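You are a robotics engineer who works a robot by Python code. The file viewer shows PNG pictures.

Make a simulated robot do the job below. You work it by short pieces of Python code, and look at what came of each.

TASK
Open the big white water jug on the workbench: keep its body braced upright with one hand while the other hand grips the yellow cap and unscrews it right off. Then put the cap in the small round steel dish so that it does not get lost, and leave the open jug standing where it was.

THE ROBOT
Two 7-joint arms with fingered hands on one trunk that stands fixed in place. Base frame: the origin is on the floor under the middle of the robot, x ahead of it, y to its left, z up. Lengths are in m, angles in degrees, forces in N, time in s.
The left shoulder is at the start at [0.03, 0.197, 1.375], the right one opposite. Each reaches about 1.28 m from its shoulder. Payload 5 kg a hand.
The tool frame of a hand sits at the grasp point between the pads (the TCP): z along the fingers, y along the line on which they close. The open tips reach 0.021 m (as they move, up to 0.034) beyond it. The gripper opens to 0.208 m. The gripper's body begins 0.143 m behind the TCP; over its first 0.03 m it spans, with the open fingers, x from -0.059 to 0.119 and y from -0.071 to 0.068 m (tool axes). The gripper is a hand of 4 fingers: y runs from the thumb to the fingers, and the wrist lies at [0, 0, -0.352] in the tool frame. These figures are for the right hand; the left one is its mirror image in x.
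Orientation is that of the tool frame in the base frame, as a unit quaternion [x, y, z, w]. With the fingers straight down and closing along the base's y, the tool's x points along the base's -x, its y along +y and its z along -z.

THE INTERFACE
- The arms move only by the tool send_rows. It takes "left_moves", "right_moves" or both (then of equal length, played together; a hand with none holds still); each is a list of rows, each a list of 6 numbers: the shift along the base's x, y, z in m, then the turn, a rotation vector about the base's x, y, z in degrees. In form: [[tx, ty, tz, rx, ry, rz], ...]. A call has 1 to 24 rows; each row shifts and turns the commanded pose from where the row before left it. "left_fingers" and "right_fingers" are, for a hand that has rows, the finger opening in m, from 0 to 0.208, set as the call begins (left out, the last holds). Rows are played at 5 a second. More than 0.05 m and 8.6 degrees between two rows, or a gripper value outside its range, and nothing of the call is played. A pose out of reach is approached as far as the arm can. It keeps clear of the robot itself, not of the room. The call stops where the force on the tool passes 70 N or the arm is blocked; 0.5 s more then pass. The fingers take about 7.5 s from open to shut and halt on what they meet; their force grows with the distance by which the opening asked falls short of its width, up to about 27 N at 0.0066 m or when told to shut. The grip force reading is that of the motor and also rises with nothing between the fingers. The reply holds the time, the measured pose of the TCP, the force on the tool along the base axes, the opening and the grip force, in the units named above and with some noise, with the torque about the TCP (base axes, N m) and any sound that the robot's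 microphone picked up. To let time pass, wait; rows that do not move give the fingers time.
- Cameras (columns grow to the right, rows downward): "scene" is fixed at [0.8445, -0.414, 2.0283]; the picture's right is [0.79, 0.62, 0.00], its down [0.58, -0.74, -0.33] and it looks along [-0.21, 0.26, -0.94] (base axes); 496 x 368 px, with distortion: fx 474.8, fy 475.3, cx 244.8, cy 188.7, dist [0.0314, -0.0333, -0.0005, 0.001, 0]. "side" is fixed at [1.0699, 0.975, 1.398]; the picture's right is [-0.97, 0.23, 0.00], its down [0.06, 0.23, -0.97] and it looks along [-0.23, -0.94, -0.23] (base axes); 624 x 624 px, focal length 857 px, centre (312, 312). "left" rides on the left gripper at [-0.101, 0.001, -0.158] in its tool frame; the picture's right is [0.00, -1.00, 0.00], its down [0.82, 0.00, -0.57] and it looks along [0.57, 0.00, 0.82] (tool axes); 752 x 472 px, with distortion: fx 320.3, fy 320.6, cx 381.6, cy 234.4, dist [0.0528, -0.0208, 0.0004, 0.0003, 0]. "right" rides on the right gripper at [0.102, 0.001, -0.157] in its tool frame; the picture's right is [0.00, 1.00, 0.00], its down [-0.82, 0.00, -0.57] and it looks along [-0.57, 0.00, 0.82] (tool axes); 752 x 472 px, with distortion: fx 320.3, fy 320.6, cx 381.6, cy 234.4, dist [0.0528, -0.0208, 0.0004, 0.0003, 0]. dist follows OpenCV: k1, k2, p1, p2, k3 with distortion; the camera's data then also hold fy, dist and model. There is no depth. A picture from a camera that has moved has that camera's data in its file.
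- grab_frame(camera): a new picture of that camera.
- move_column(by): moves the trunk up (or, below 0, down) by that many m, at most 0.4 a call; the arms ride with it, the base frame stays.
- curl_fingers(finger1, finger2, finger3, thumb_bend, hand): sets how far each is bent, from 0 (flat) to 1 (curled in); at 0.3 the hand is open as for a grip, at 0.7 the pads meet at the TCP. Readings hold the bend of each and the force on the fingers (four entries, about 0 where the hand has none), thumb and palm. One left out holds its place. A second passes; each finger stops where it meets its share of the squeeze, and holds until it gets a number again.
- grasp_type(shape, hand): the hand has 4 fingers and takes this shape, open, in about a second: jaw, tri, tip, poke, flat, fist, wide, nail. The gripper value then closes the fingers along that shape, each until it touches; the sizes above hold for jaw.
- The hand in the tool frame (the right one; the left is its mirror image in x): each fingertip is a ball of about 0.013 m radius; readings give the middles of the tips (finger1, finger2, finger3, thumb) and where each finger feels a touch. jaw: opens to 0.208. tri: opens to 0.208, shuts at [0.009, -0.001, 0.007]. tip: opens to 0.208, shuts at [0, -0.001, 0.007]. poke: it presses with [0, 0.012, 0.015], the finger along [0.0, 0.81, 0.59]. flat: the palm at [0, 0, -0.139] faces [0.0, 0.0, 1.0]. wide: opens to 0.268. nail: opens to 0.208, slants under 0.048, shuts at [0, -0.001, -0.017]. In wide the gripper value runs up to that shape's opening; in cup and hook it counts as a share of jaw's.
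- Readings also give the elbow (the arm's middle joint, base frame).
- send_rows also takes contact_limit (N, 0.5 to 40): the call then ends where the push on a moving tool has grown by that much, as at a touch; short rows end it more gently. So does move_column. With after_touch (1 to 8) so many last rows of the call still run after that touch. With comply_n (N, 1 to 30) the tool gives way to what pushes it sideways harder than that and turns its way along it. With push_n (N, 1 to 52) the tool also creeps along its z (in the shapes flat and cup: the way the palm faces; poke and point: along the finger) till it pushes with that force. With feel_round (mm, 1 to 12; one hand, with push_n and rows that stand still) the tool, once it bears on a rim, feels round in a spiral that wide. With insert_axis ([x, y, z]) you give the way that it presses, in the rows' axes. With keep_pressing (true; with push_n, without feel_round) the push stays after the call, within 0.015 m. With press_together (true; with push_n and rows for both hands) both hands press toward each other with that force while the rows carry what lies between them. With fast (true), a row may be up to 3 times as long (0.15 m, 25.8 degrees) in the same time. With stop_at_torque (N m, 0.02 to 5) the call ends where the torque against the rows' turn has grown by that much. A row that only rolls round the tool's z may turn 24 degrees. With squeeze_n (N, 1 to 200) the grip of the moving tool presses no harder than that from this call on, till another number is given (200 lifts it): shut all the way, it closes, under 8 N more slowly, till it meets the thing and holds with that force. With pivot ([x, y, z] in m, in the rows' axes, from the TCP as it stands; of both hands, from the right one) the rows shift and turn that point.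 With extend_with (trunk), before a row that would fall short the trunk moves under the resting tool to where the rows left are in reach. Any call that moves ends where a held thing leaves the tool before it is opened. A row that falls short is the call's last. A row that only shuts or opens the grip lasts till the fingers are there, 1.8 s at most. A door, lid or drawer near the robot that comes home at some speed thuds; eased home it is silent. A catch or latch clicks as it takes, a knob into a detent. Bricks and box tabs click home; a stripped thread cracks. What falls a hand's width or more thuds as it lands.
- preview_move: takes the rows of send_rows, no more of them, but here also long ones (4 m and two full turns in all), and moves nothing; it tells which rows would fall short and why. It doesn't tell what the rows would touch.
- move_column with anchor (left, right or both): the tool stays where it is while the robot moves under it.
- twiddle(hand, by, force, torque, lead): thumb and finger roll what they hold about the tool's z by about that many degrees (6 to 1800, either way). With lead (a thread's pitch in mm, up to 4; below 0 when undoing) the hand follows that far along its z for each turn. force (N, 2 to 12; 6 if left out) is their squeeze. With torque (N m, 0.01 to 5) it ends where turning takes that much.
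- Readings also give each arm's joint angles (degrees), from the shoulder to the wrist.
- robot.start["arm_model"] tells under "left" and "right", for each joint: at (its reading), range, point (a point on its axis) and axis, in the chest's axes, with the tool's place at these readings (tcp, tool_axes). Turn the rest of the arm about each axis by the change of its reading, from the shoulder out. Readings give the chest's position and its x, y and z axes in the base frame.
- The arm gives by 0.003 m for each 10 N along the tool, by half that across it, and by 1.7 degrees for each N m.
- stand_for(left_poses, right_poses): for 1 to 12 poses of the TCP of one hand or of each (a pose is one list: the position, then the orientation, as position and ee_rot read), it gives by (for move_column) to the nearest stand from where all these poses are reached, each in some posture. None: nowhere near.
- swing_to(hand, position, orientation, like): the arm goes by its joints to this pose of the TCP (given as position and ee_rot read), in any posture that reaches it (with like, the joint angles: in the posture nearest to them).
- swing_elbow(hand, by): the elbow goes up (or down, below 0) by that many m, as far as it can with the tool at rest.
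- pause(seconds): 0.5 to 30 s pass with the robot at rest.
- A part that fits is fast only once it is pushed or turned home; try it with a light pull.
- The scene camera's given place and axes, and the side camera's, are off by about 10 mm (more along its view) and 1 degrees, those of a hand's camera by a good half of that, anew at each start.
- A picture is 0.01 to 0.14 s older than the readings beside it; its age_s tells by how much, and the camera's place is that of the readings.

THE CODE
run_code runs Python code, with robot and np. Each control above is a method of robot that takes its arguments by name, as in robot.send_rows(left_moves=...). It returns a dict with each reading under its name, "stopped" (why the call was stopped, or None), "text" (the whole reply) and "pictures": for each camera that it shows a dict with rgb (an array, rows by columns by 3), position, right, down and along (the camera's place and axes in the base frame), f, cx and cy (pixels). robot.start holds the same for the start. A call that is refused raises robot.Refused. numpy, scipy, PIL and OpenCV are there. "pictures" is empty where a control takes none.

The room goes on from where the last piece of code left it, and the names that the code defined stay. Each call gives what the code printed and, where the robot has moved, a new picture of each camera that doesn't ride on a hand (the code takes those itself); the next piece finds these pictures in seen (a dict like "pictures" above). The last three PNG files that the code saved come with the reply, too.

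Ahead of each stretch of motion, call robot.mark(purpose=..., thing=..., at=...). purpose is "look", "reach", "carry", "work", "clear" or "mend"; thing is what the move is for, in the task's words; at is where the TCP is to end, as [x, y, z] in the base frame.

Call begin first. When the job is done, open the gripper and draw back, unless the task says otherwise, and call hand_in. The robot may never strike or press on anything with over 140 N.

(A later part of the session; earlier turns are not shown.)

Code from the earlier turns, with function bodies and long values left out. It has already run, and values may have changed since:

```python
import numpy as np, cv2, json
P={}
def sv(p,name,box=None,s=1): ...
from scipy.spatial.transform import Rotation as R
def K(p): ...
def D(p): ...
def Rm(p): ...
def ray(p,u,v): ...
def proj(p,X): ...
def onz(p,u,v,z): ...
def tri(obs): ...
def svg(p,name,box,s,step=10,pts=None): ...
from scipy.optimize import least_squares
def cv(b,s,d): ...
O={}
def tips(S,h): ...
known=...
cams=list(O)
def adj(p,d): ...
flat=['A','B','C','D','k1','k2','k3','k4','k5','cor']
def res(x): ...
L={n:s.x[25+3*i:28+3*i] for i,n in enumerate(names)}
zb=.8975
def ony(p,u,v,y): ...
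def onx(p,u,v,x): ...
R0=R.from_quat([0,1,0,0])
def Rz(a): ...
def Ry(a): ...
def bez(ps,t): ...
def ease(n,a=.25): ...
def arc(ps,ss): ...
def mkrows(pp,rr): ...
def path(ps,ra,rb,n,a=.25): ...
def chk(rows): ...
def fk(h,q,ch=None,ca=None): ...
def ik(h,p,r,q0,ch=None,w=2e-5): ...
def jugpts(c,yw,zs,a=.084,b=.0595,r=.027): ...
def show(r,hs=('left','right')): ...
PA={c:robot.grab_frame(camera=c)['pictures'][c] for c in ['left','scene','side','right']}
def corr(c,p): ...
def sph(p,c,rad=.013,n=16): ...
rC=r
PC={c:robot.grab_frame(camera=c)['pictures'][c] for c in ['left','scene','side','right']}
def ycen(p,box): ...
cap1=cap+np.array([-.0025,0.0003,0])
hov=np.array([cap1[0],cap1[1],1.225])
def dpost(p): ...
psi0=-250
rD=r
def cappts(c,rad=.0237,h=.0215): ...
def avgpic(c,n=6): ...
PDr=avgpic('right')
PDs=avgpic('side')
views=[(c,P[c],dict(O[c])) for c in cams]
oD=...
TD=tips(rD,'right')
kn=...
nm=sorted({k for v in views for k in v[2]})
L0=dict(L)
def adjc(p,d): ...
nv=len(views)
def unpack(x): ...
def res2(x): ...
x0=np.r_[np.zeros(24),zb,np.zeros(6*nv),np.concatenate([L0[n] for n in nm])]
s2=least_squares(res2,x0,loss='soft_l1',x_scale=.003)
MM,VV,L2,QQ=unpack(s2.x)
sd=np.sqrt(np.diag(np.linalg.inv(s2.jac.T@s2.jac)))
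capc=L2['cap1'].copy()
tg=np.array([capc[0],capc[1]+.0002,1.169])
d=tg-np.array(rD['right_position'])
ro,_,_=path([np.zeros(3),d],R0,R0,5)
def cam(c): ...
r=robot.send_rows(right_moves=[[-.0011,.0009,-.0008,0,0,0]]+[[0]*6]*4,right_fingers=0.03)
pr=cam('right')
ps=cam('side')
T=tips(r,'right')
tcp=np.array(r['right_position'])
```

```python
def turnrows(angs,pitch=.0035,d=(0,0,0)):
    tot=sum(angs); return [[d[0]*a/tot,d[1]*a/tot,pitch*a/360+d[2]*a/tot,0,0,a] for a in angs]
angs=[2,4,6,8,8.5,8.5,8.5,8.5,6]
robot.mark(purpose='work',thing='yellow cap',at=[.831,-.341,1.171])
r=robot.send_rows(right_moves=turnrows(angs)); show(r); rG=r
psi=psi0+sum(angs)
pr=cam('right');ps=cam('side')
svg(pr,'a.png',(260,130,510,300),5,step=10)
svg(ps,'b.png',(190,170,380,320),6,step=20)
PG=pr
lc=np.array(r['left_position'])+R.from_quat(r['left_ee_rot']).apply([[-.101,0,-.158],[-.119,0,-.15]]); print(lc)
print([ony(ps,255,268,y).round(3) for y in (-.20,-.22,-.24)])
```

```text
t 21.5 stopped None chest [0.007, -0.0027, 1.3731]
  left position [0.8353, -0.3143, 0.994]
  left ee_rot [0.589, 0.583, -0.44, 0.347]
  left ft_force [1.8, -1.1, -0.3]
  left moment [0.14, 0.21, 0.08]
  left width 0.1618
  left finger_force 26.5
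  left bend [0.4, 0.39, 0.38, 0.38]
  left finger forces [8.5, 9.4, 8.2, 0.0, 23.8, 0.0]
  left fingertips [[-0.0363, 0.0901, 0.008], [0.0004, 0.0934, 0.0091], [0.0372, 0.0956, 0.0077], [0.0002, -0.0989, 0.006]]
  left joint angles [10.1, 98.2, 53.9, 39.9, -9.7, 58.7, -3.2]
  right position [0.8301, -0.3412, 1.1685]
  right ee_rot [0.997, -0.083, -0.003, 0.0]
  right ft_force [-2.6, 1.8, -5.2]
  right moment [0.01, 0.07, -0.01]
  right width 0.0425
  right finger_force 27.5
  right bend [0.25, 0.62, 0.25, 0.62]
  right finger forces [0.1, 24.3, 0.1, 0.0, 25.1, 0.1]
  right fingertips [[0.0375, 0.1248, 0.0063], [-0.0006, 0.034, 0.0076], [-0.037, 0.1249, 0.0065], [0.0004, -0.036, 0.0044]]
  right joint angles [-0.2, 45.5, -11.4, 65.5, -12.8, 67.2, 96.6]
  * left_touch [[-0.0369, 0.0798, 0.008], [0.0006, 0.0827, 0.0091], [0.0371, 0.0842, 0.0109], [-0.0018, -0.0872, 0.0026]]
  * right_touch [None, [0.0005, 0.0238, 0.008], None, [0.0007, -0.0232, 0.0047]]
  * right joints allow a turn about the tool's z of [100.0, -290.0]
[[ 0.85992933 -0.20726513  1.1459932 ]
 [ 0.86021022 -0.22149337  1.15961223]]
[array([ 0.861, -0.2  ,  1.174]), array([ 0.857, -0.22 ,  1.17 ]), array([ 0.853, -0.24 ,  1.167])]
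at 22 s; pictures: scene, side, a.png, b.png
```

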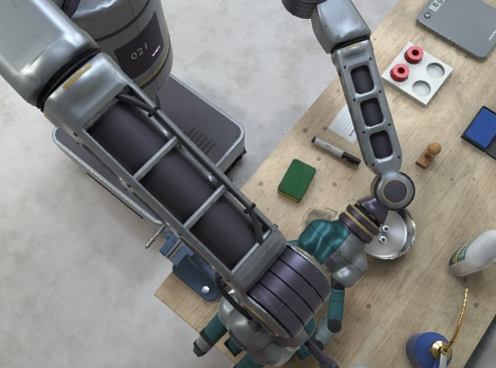

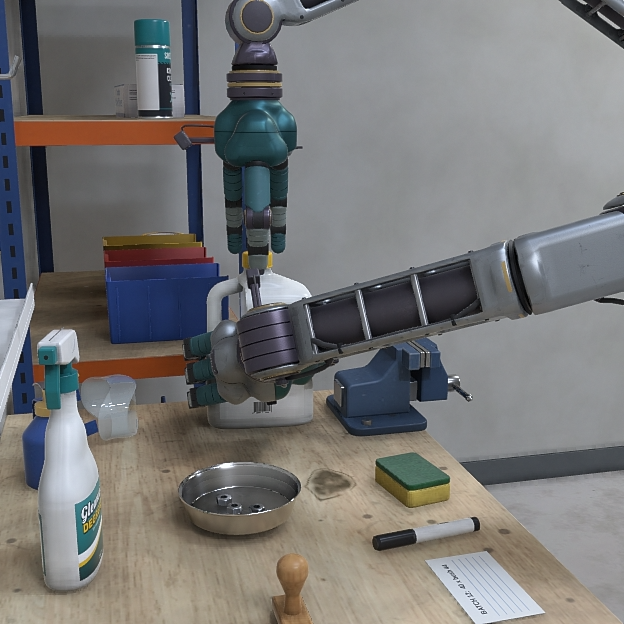

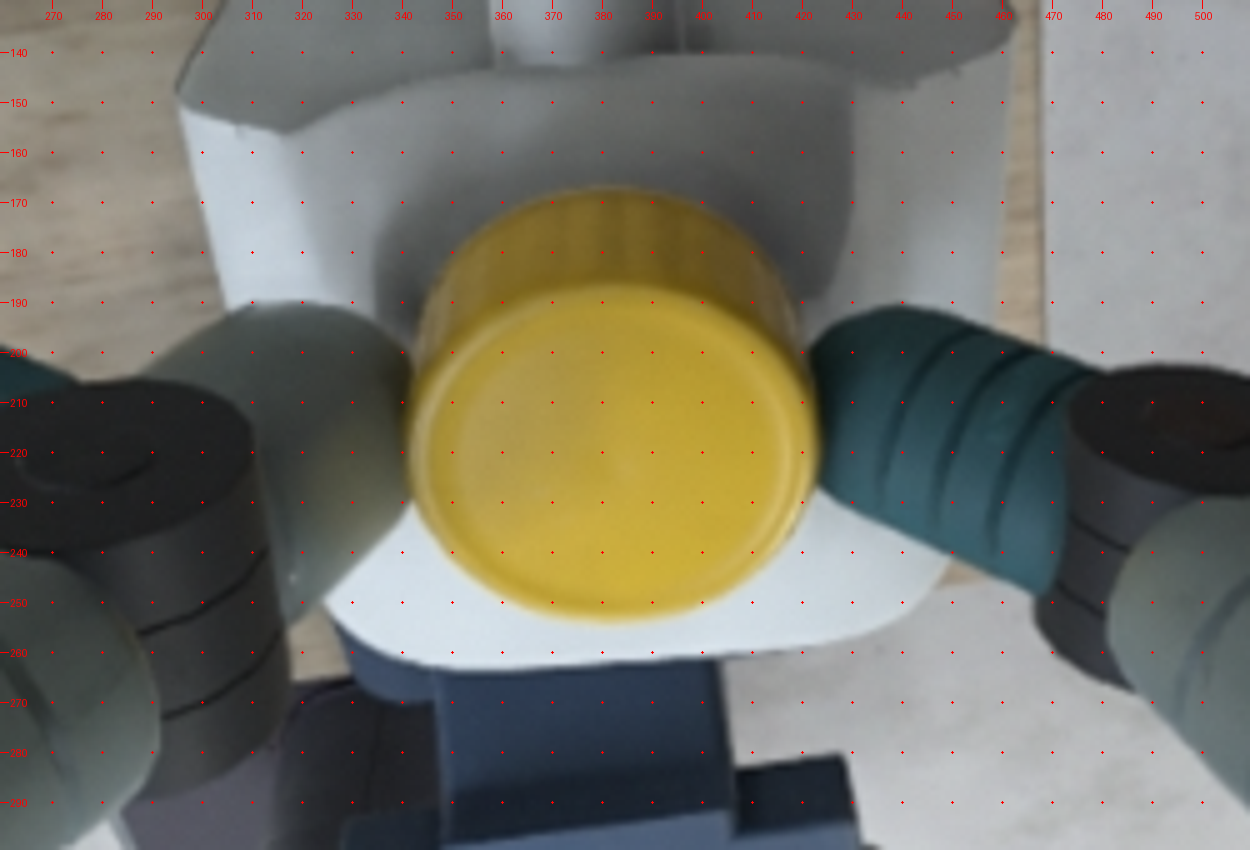

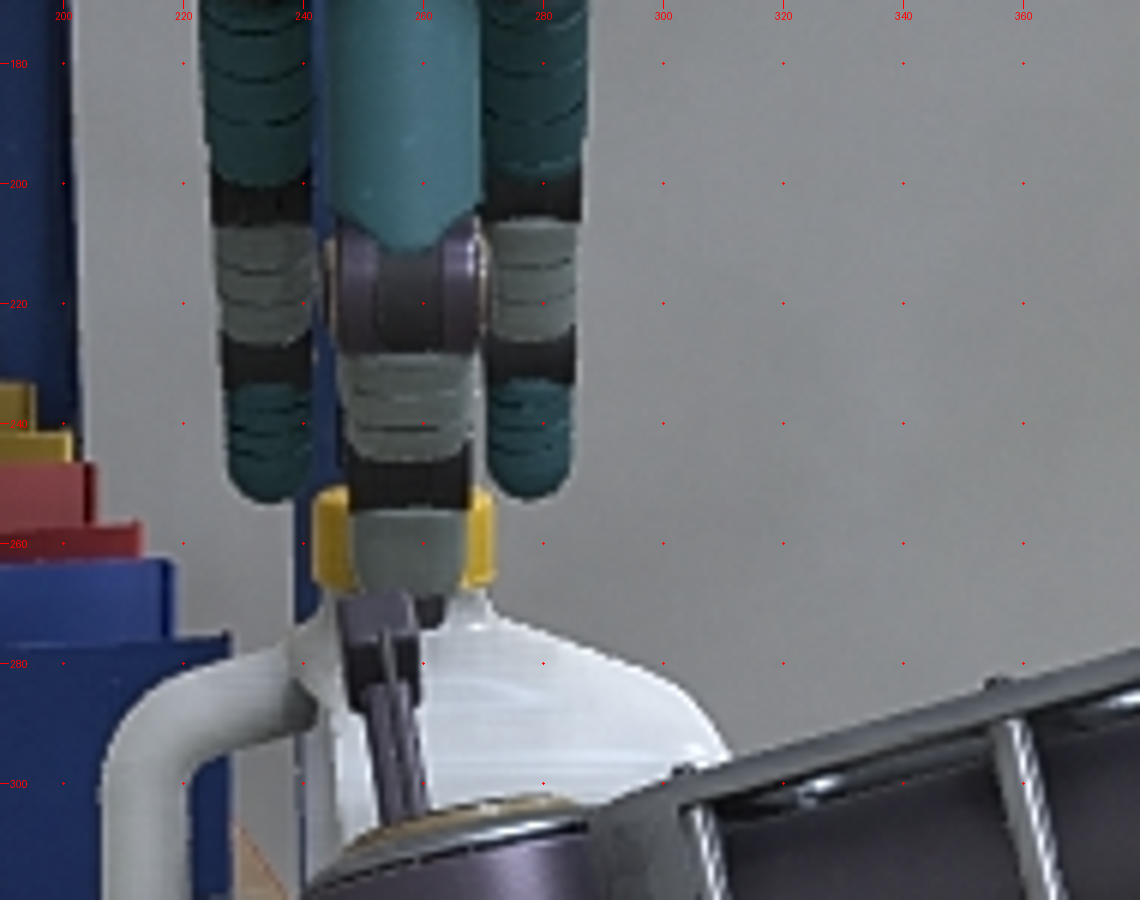

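```python
r=robot.curl_fingers(finger1=0.0,finger3=0.0,hand='right'); show(r); rH=r
ps=cam('side'); svg(ps,'b.png',(190,170,380,320),6,step=20)
```

```text
t 22.5 stopped None chest [0.0071, -0.0026, 1.3731]
  left position [0.8354, -0.3143, 0.994]
  left ee_rot [0.589, 0.583, -0.44, 0.347]
  left ft_force [3.0, -1.2, 0.0]
  left moment [0.12, 0.16, 0.1]
  left width 0.1618
  left finger_force 26.9
  left bend [0.4, 0.39, 0.38, 0.38]
  left finger forces [8.5, 9.5, 8.4, 0.0, 23.7, 0.0]
  left fingertips [[-0.0363, 0.0901, 0.008], [0.0004, 0.0934, 0.0091], [0.0372, 0.0956, 0.0077], [0.0002, -0.0989, 0.006]]
  left joint angles [10.0, 98.3, 53.9, 39.8, -9.7, 58.9, -3.2]
  right position [0.8302, -0.3412, 1.1685]
  right ee_rot [0.996, -0.086, -0.002, 0.001]
  right ft_force [-1.8, 1.0, -3.9]
  right moment [-0.06, 0.06, -0.03]
  right width 0.1786
  right finger_force 25.0
  right bend [0.07, 0.62, 0.07, 0.62]
  right finger forces [0.1, 24.4, 0.0, 0.0, 25.1, 0.0]
  right fingertips [[0.0373, 0.1535, -0.0105], [-0.0006, 0.034, 0.0076], [-0.0368, 0.1539, -0.0111], [0.0004, -0.036, 0.0044]]
  right joint angles [-0.2, 45.6, -11.5, 65.5, -12.8, 67.3, 96.9]
  * left_mean force [2.54, -1.33, 0.02]
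  * left_touch [[-0.0371, 0.0803, 0.0085], [0.0008, 0.0828, 0.0093], [0.0373, 0.0858, 0.0104], [-0.0013, -0.0872, 0.0028]]
  * right_mean force [-2.16, 1.57, -4.55]
  * right_touch [None, [0.0014, 0.0242, 0.0078], None, [0.0014, -0.0239, 0.0052]]
at 23 s; pictures: scene, side, b.png
```

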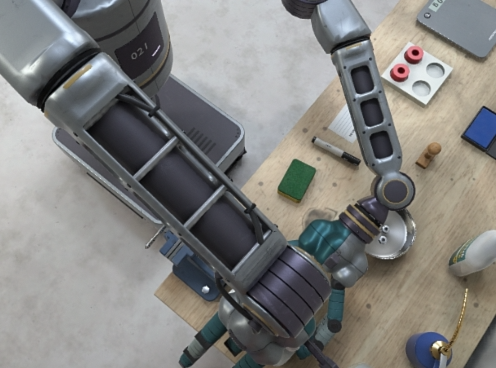

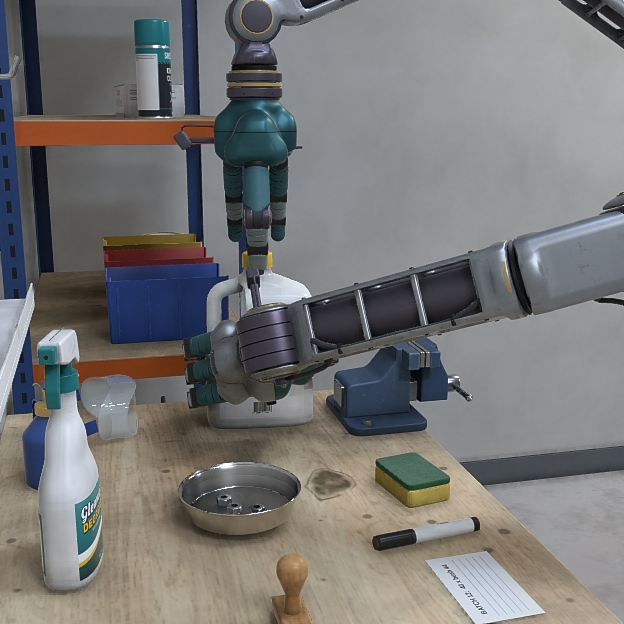

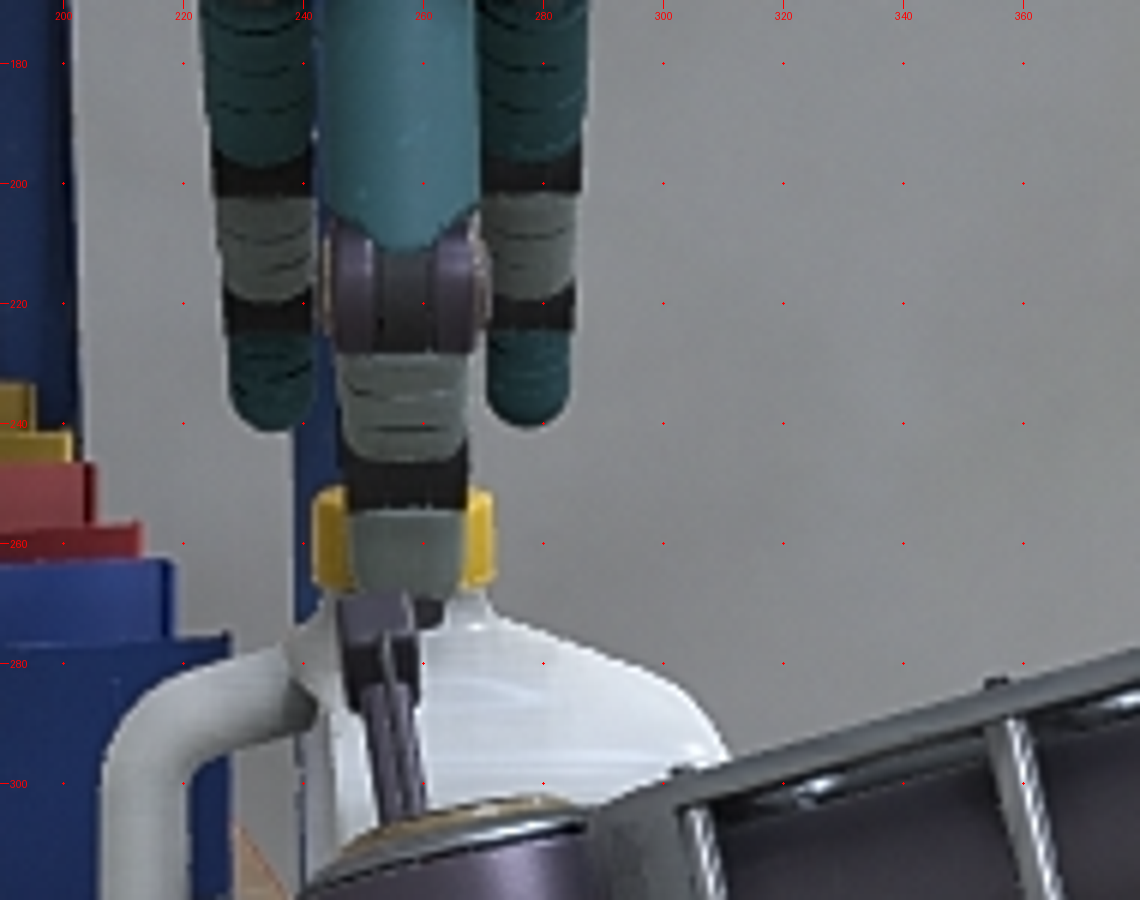

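```python
angs=[4,7]+[8.5]*14+[5]
r=robot.send_rows(right_moves=turnrows(angs,pitch=.003,d=(-.0002,.0002,0))); show(r); rI=r
psi+=sum(angs); print(psi)
pr=cam('right');ps=cam('side')
svg(pr,'a.png',(0,0,752,472),2,step=40)
svg(ps,'b.png',(150,170,350,320),6,step=20)
```

```text
t 26.4 stopped None chest [0.0071, -0.0029, 1.3728]
  left position [0.8355, -0.3141, 0.9938]
  left ee_rot [0.589, 0.582, -0.441, 0.346]
  left ft_force [0.9, 1.1, -0.6]
  left moment [0.06, 0.14, 0.1]
  left width 0.1618
  left finger_force 27.2
  left bend [0.4, 0.39, 0.38, 0.38]
  left finger forces [7.8, 9.1, 8.4, 0.1, 24.1, 0.0]
  left fingertips [[-0.0363, 0.0901, 0.008], [0.0004, 0.0934, 0.0091], [0.0372, 0.0956, 0.0077], [0.0002, -0.0989, 0.006]]
  left joint angles [10.0, 98.4, 54.0, 39.6, -9.6, 59.1, -3.3]
  right position [0.8329, -0.3423, 1.1688]
  right ee_rot [0.461, 0.887, 0.002, -0.001]
  right ft_force [-2.0, -0.9, -4.7]
  right moment [0.05, -0.01, -0.06]
  right width 0.1827
  right finger_force 24.2
  right bend [0.04, 0.62, 0.04, 0.62]
  right finger forces [0.0, 23.8, 0.1, 0.1, 25.5, 0.0]
  right fingertips [[0.0376, 0.1574, -0.0138], [0.0001, 0.0333, 0.0083], [-0.0369, 0.1573, -0.014], [0.0004, -0.036, 0.0044]]
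  right joint angles [13.6, 45.7, 14.6, 65.5, -32.3, 71.2, -27.5]
  * left_touch [[-0.0373, 0.0801, 0.0079], [0.0007, 0.0829, 0.0092], [0.0365, 0.0852, 0.0104], [-0.0009, -0.0867, 0.0031]]
  * right_touch [None, [0.001, 0.0234, 0.0078], None, [0.0011, -0.024, 0.005]]
  * right joints allow a turn about the tool's z of [240.0, -150.0]
-55.0
at 26 s; pictures: scene, side, a.png, b.png
```

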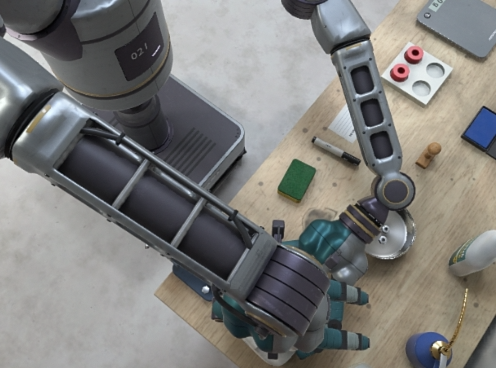

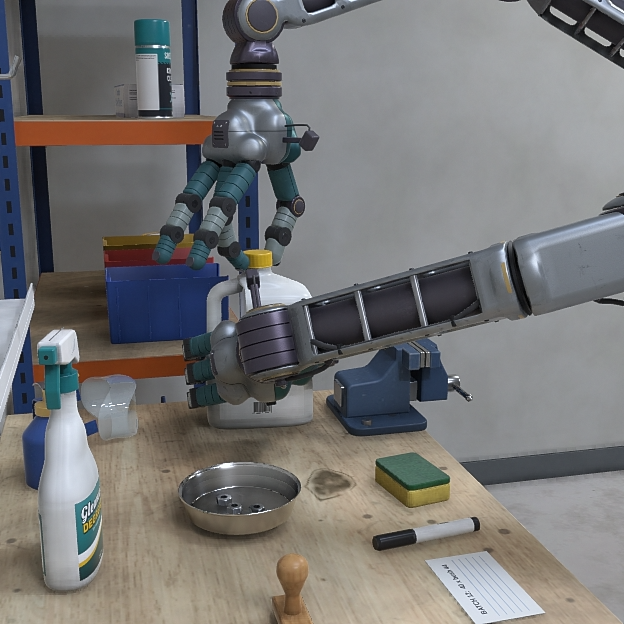

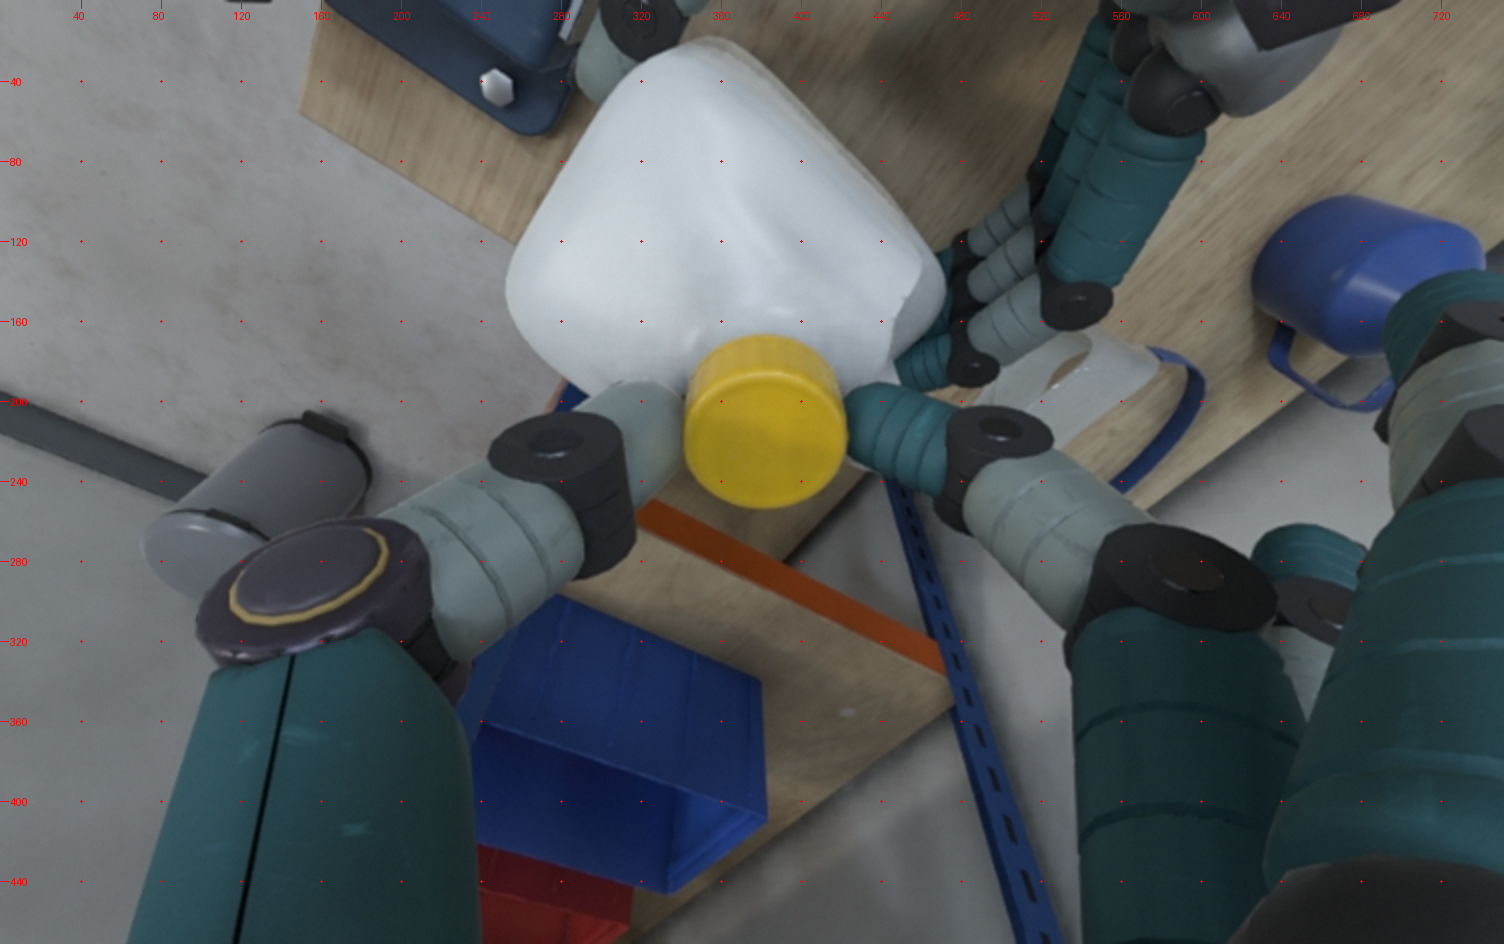

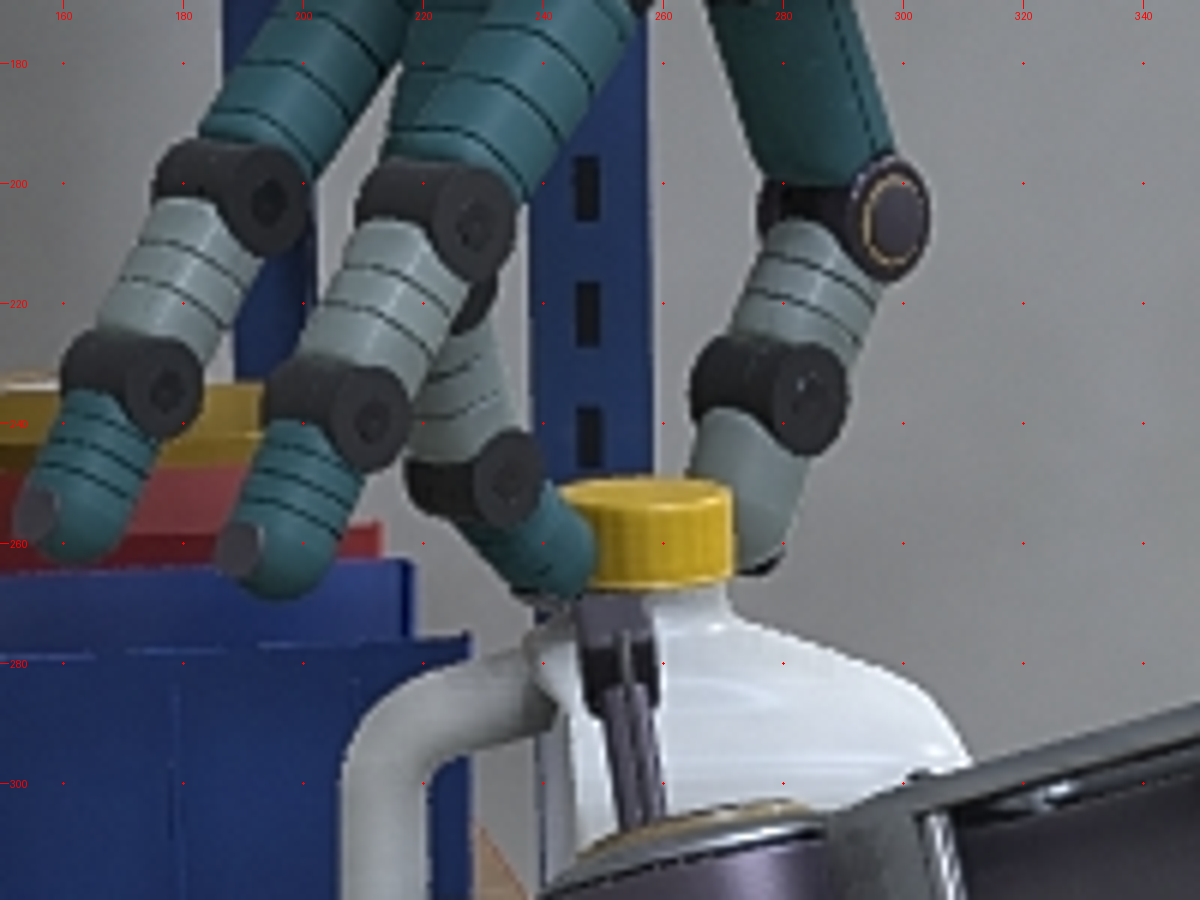

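```python
ps0=adjc(PC['side'],MM['side'])
svg(ps0,'a.png',(400,10,460,60),18,step=5)
sc0=adjc(PC['scene'],MM['scene'])
RL=R.from_quat(rI['left_ee_rot']);pLm=np.array(rI['left_position'])
ring=np.array([[.832+.162*np.cos(t),-.342+.162*np.sin(t),1.183] for t in np.radians(np.arange(50,105,3))])
svg(sc0,'b.png',(305,225,365,285),14,step=5,pts=np.r_[ring,[pLm+RL.apply([-.101,0,-.158])]])
svg(ps,'c.png',(280,110,335,160),16,step=5)
```

```text
at 26 s; pictures: a.png, b.png, c.png
```

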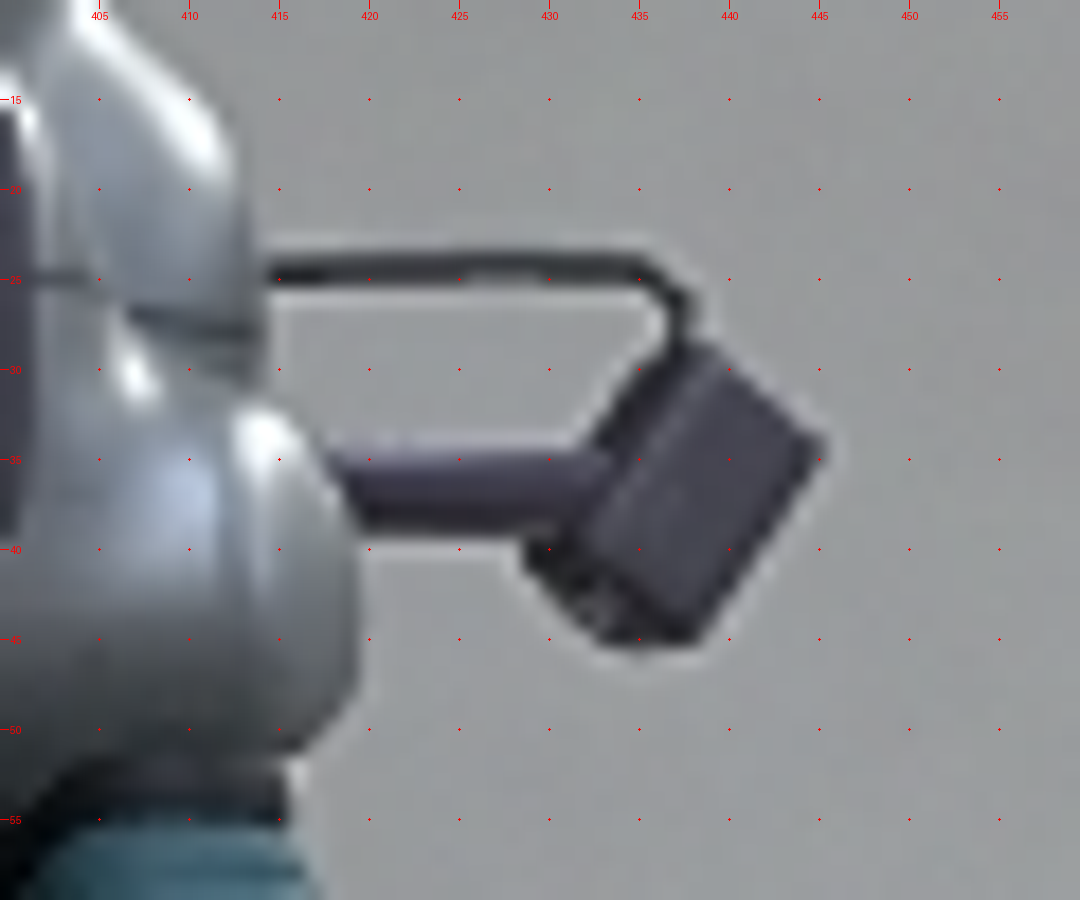

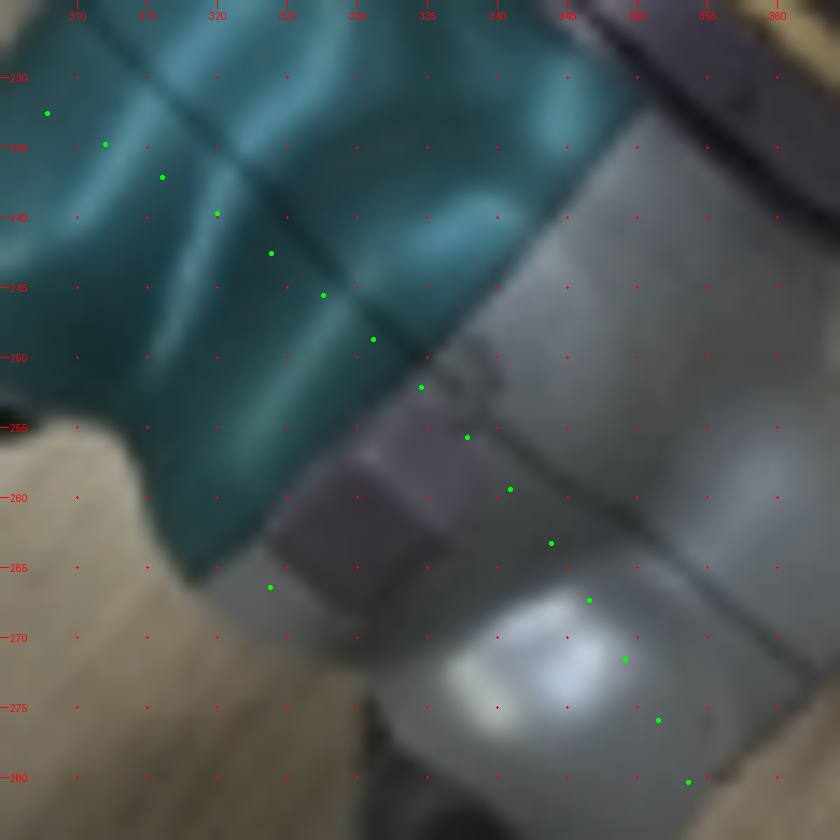

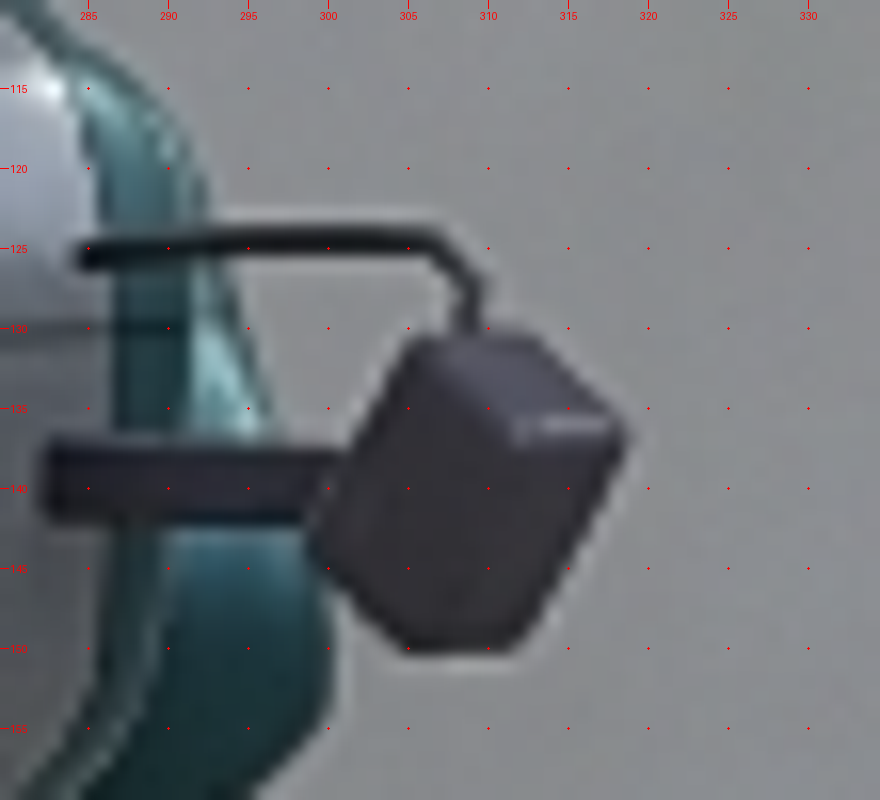

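```python
RR=R.from_quat(rC['right_ee_rot']);pRm=np.array(rC['right_position'])
prof=np.array([RR.inv().apply(ony(ps0,u,v,pRm[1]+dy)-pRm) for u,v,dy in [(438.3,45.4,.008),(445.6,34.3,.008),(438.5,28.5,.008),(438.2,26,0),(435,23.5,0)]]); print(prof.round(4))
pts=[]
for a,b in zip(prof[:-1],prof[1:]):
    for t in np.linspace(0,1,10):
        for y in (-.008,0,.008):
            p_=a+(b-a)*t; pts.append(pLm+RL.apply([-p_[0],y,p_[2]]))
pts=np.array(pts); print(pts[pts[:,2].argmax()], proj(ps,pts[pts[:,2].argmax()]))
print('tri top edge',tri([(sc0,333,260.3),(ps,251,268.5)]))
c0=np.array(rI['right_position'])
for tipc in ([.037,.1574,-.014],[.037,.164,-.02]):
    best=1
    for a in np.arange(-50,40,1.):
        rot=Rz(a)*R0
        for t in np.linspace(0,.035,8):
            x=c0+[0,0,.0005]+rot.apply(np.array(tipc)+t*np.array([0,-.6,-.8])); best=min(best,np.linalg.norm(pts-x,axis=1).min())
    print(tipc,best-.0125)
print(robot.preview_move(right_moves=turnrows([8]*17))['text'])
```

```text
[[ 0.1105  0.0083 -0.1649]
 [ 0.1237  0.0084 -0.1839]
 [ 0.1099  0.0084 -0.1934]
 [ 0.1125  0.0004 -0.1984]
 [ 0.1063  0.0004 -0.2025]]
[ 0.85728446 -0.19113105  1.17708979] [[258.36418706 266.82661572]]
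tri top edge (array([ 0.86689906, -0.19437   ,  1.17461665]), [0.0003, 0.0003])
[0.037, 0.1574, -0.014] -0.0025765187255007028
[0.037, 0.164, -0.02] 0.00490647671520281
every row is in reach
right fingertips at the last pose, as now bent (base frame): [[0.671, -0.353, 1.186], [0.799, -0.335, 1.164], [0.682, -0.28, 1.186], [0.867, -0.346, 1.167]]
at 26 s; pictures: scene, side
```

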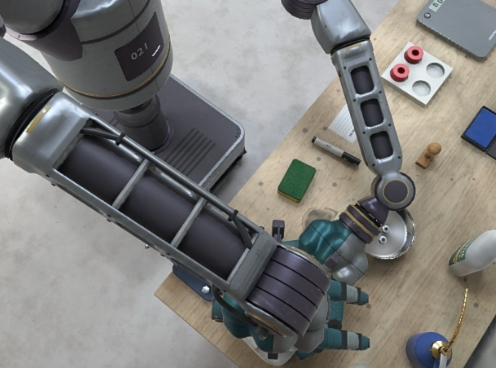

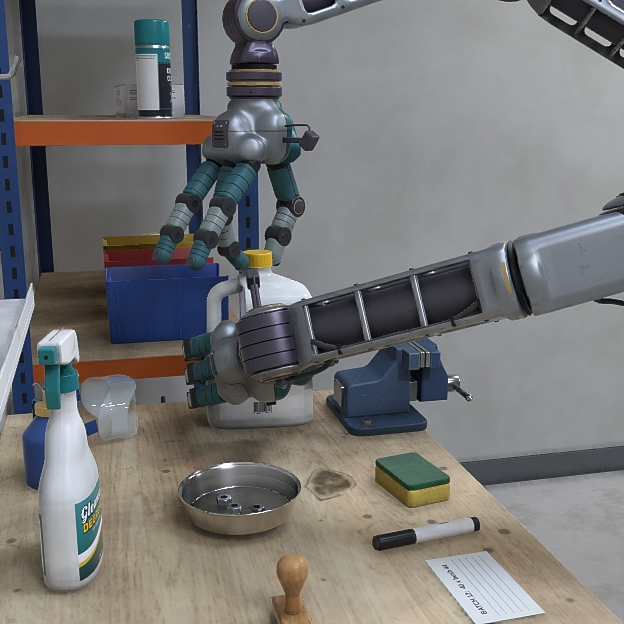

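```python
r=robot.curl_fingers(finger1=0.54,finger3=0.54,hand='right'); show(r,('right',)); rJ=r
ps=cam('side'); svg(ps,'b.png',(150,170,350,320),6,step=20)
```

```text
t 27.5 stopped None chest [0.0071, -0.0028, 1.3729]
  right position [0.8327, -0.3419, 1.1688]
  right ee_rot [0.463, 0.887, 0.0, -0.001]
  right ft_force [-2.4, 0.1, -4.6]
  right moment [0.0, -0.05, -0.03]
  right width 0.1424
  right finger_force 24.7
  right bend [0.29, 0.62, 0.29, 0.62]
  right finger forces [0.0, 24.0, 0.0, 0.1, 25.3, 0.0]
  right fingertips [[0.0365, 0.117, 0.0094], [0.0001, 0.0333, 0.0083], [-0.0367, 0.1174, 0.0093], [0.0004, -0.036, 0.0044]]
  right joint angles [13.6, 45.7, 14.6, 65.5, -32.3, 71.2, -27.3]
  * left_mean force [1.36, 1.03, 0.07]
  * left_touch [[-0.037, 0.0799, 0.0073], [0.0011, 0.0831, 0.0108], [0.0374, 0.0849, 0.0108], [-0.0009, -0.0866, 0.0026]]
  * right_mean force [-1.71, -0.27, -4.58]
  * right_touch [None, [0.0014, 0.0238, 0.0077], None, [0.0003, -0.0239, 0.0052]]
at 28 s; pictures: scene, side, b.png
```

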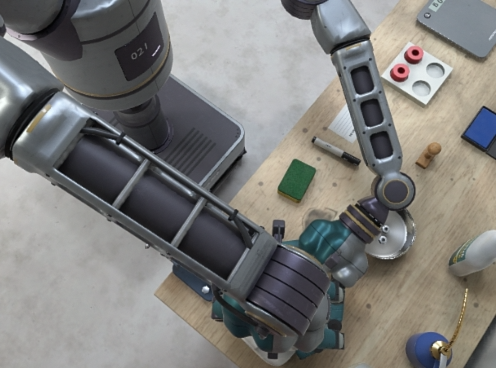

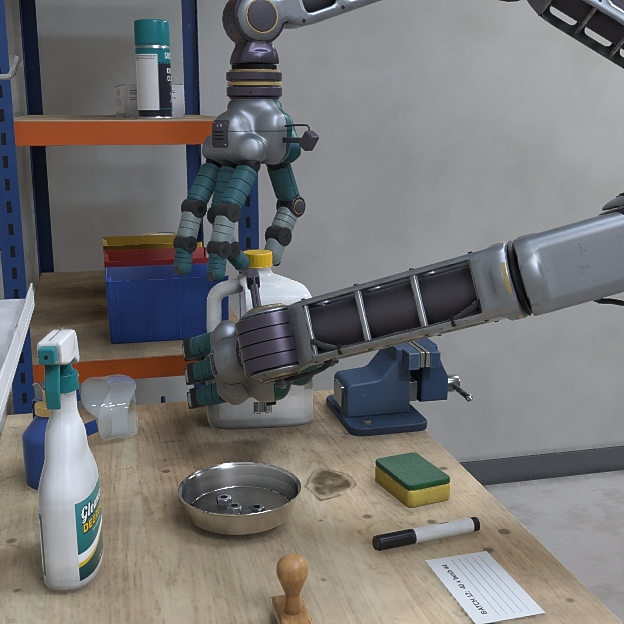

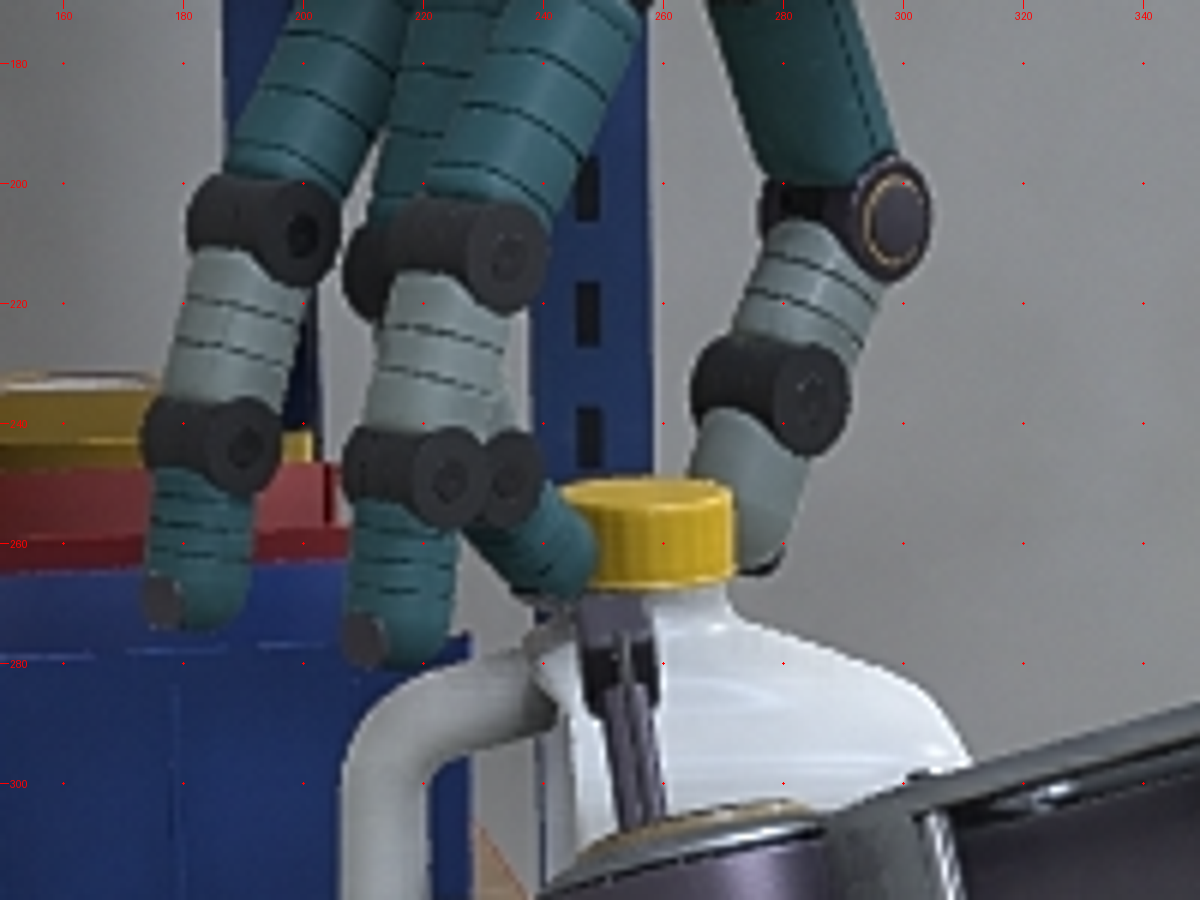

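```python
r=robot.pause(seconds=1.0); show(r,('right',)); rJ=r
ft=np.array(r['right_fingertips'])
if ft[[0,2],1].max()<0.066:
    angs=[4,7]+[8.5]*10+[4]
    r=robot.send_rows(right_moves=turnrows(angs,pitch=.0032,d=(-.0002,0,0))); show(r); rK=r
    psi+=sum(angs); print(psi)
pr=cam('right');ps=cam('side')
svg(pr,'a.png',(260,130,510,300),5,step=10)
svg(ps,'b.png',(170,170,370,320),6,step=20)
```

```text
t 28.5 stopped None chest [0.0071, -0.0028, 1.3729]
  right position [0.8327, -0.3419, 1.1688]
  right ee_rot [0.463, 0.887, 0.0, -0.001]
  right ft_force [-1.9, 0.0, -4.5]
  right moment [-0.01, 0.0, 0.0]
  right width 0.1375
  right finger_force 23.5
  right bend [0.31, 0.62, 0.31, 0.62]
  right finger forces [0.0, 23.5, 0.0, 0.0, 24.8, 0.0]
  right fingertips [[0.0371, 0.112, 0.0107], [0.0001, 0.0333, 0.0083], [-0.0367, 0.1122, 0.0104], [0.0004, -0.036, 0.0044]]
  right joint angles [13.6, 45.7, 14.6, 65.5, -32.3, 71.2, -27.3]
  * left_mean force [1.08, 0.82, 0.01]
  * left_touch [[-0.0372, 0.0801, 0.0076], [0.0007, 0.0831, 0.01], [0.037, 0.0845, 0.0102], [-0.0015, -0.0868, 0.0029]]
  * right_mean force [-1.23, -0.46, -4.48]
  * right_touch [None, [0.0009, 0.0242, 0.0086], None, [0.0011, -0.0241, 0.0055]]
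at 29 s; pictures: scene, side, a.png, b.png
```

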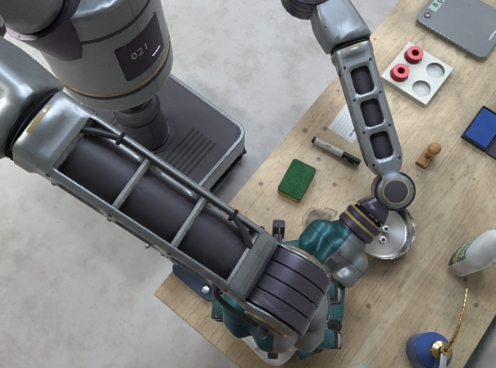

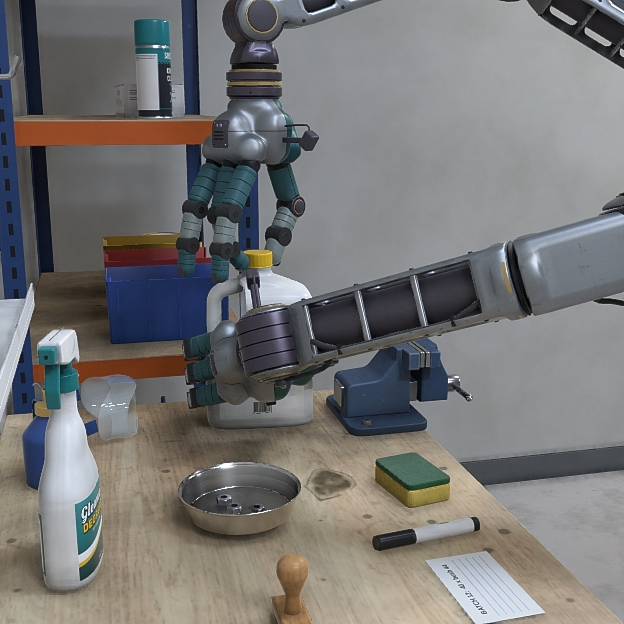

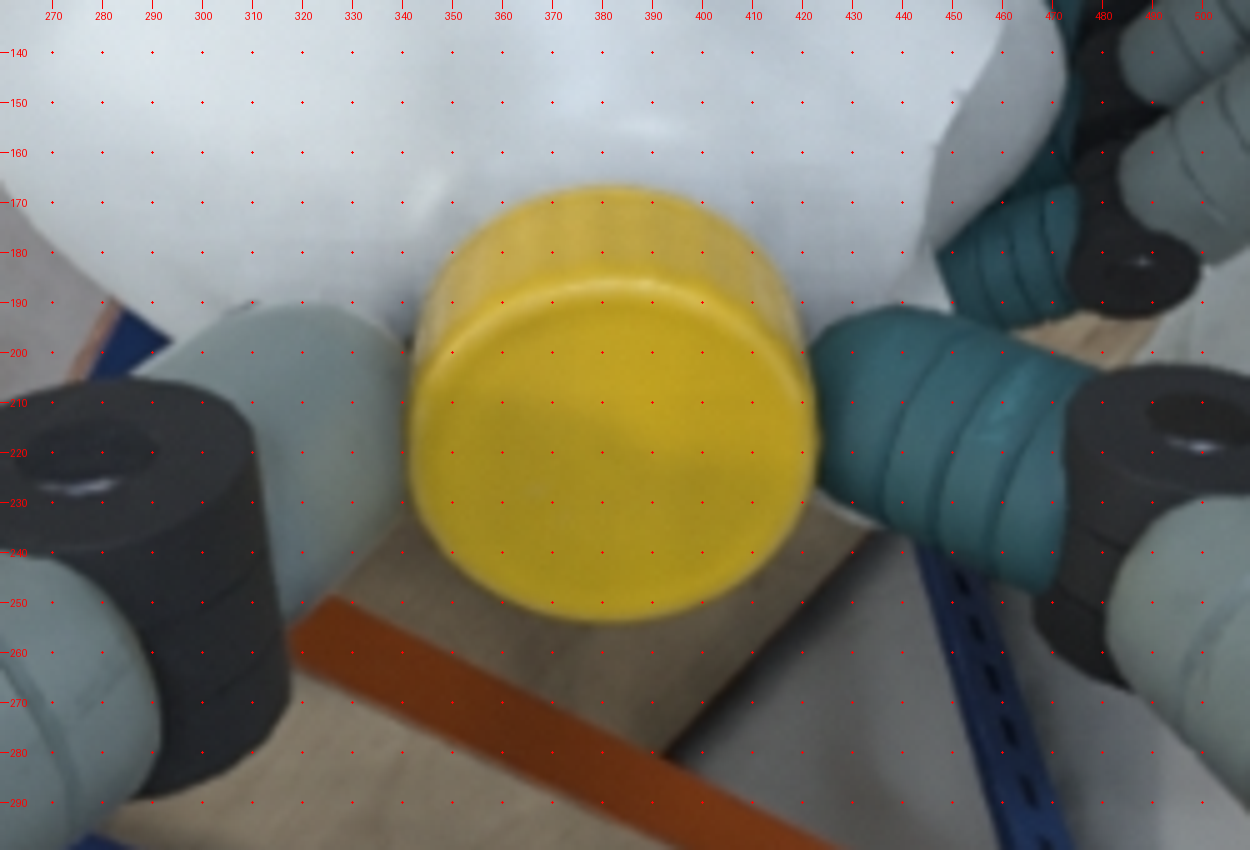

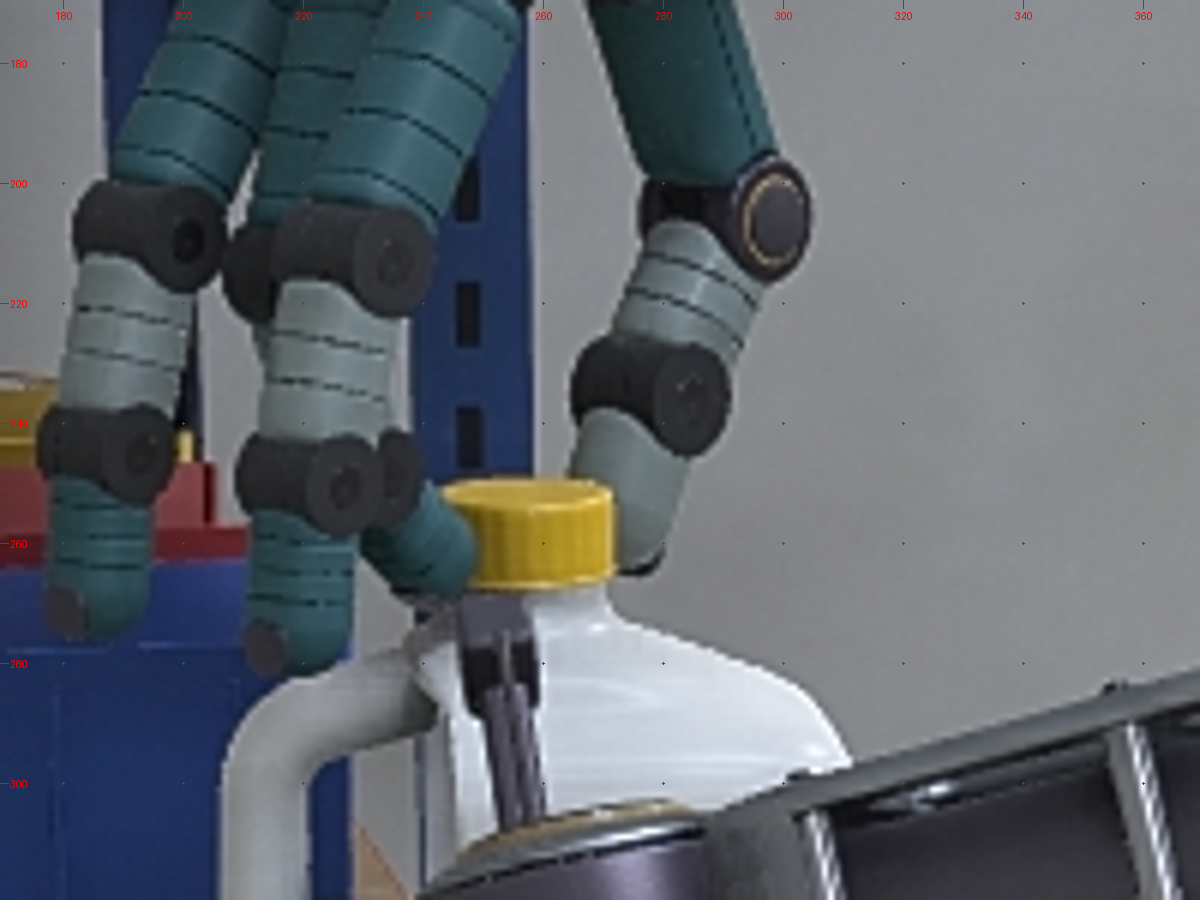

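```python
r=robot.curl_fingers(finger1=0.55,finger3=0.55,hand='right'); show(r,('right',)); rJ=r
ft=np.array(r['right_fingertips'])
if ft[[0,2],1].max()<0.068 and ft[[0,2],2].max()<0.017:
    angs=[4,7]+[8.5]*10+[4]
    r=robot.send_rows(right_moves=turnrows(angs,pitch=.0032,d=(-.0002,0,0))); show(r); rK=r
    psi+=sum(angs); print(psi)
pr=cam('right');ps=cam('side')
svg(pr,'a.png',(260,130,510,300),5,step=10)
svg(ps,'b.png',(170,170,370,320),6,step=20)
```

```text
t 29.5 stopped None chest [0.0071, -0.0028, 1.3729]
  right position [0.8327, -0.3419, 1.1688]
  right ee_rot [0.463, 0.886, 0.0, 0.0]
  right ft_force [-1.4, -1.5, -3.9]
  right moment [-0.01, -0.02, -0.03]
  right width 0.1097
  right finger_force 23.8
  right bend [0.42, 0.62, 0.42, 0.62]
  right finger forces [0.0, 23.7, 0.1, 0.0, 24.8, 0.0]
  right fingertips [[0.0369, 0.0826, 0.0164], [0.0001, 0.0333, 0.0083], [-0.0367, 0.0819, 0.0168], [0.0004, -0.036, 0.0044]]
  right joint angles [13.6, 45.7, 14.6, 65.5, -32.3, 71.2, -27.3]
  * left_mean force [1.28, 0.84, -0.22]
  * left_touch [[-0.0375, 0.0801, 0.008], [0.0013, 0.0823, 0.0102], [0.037, 0.0854, 0.0101], [-0.0015, -0.0866, 0.003]]
  * right_mean force [-1.92, -0.32, -4.52]
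  * right_touch [None, [0.0003, 0.0242, 0.0083], None, [0.0009, -0.0242, 0.0049]]
at 30 s; pictures: scene, side, a.png, b.png
```

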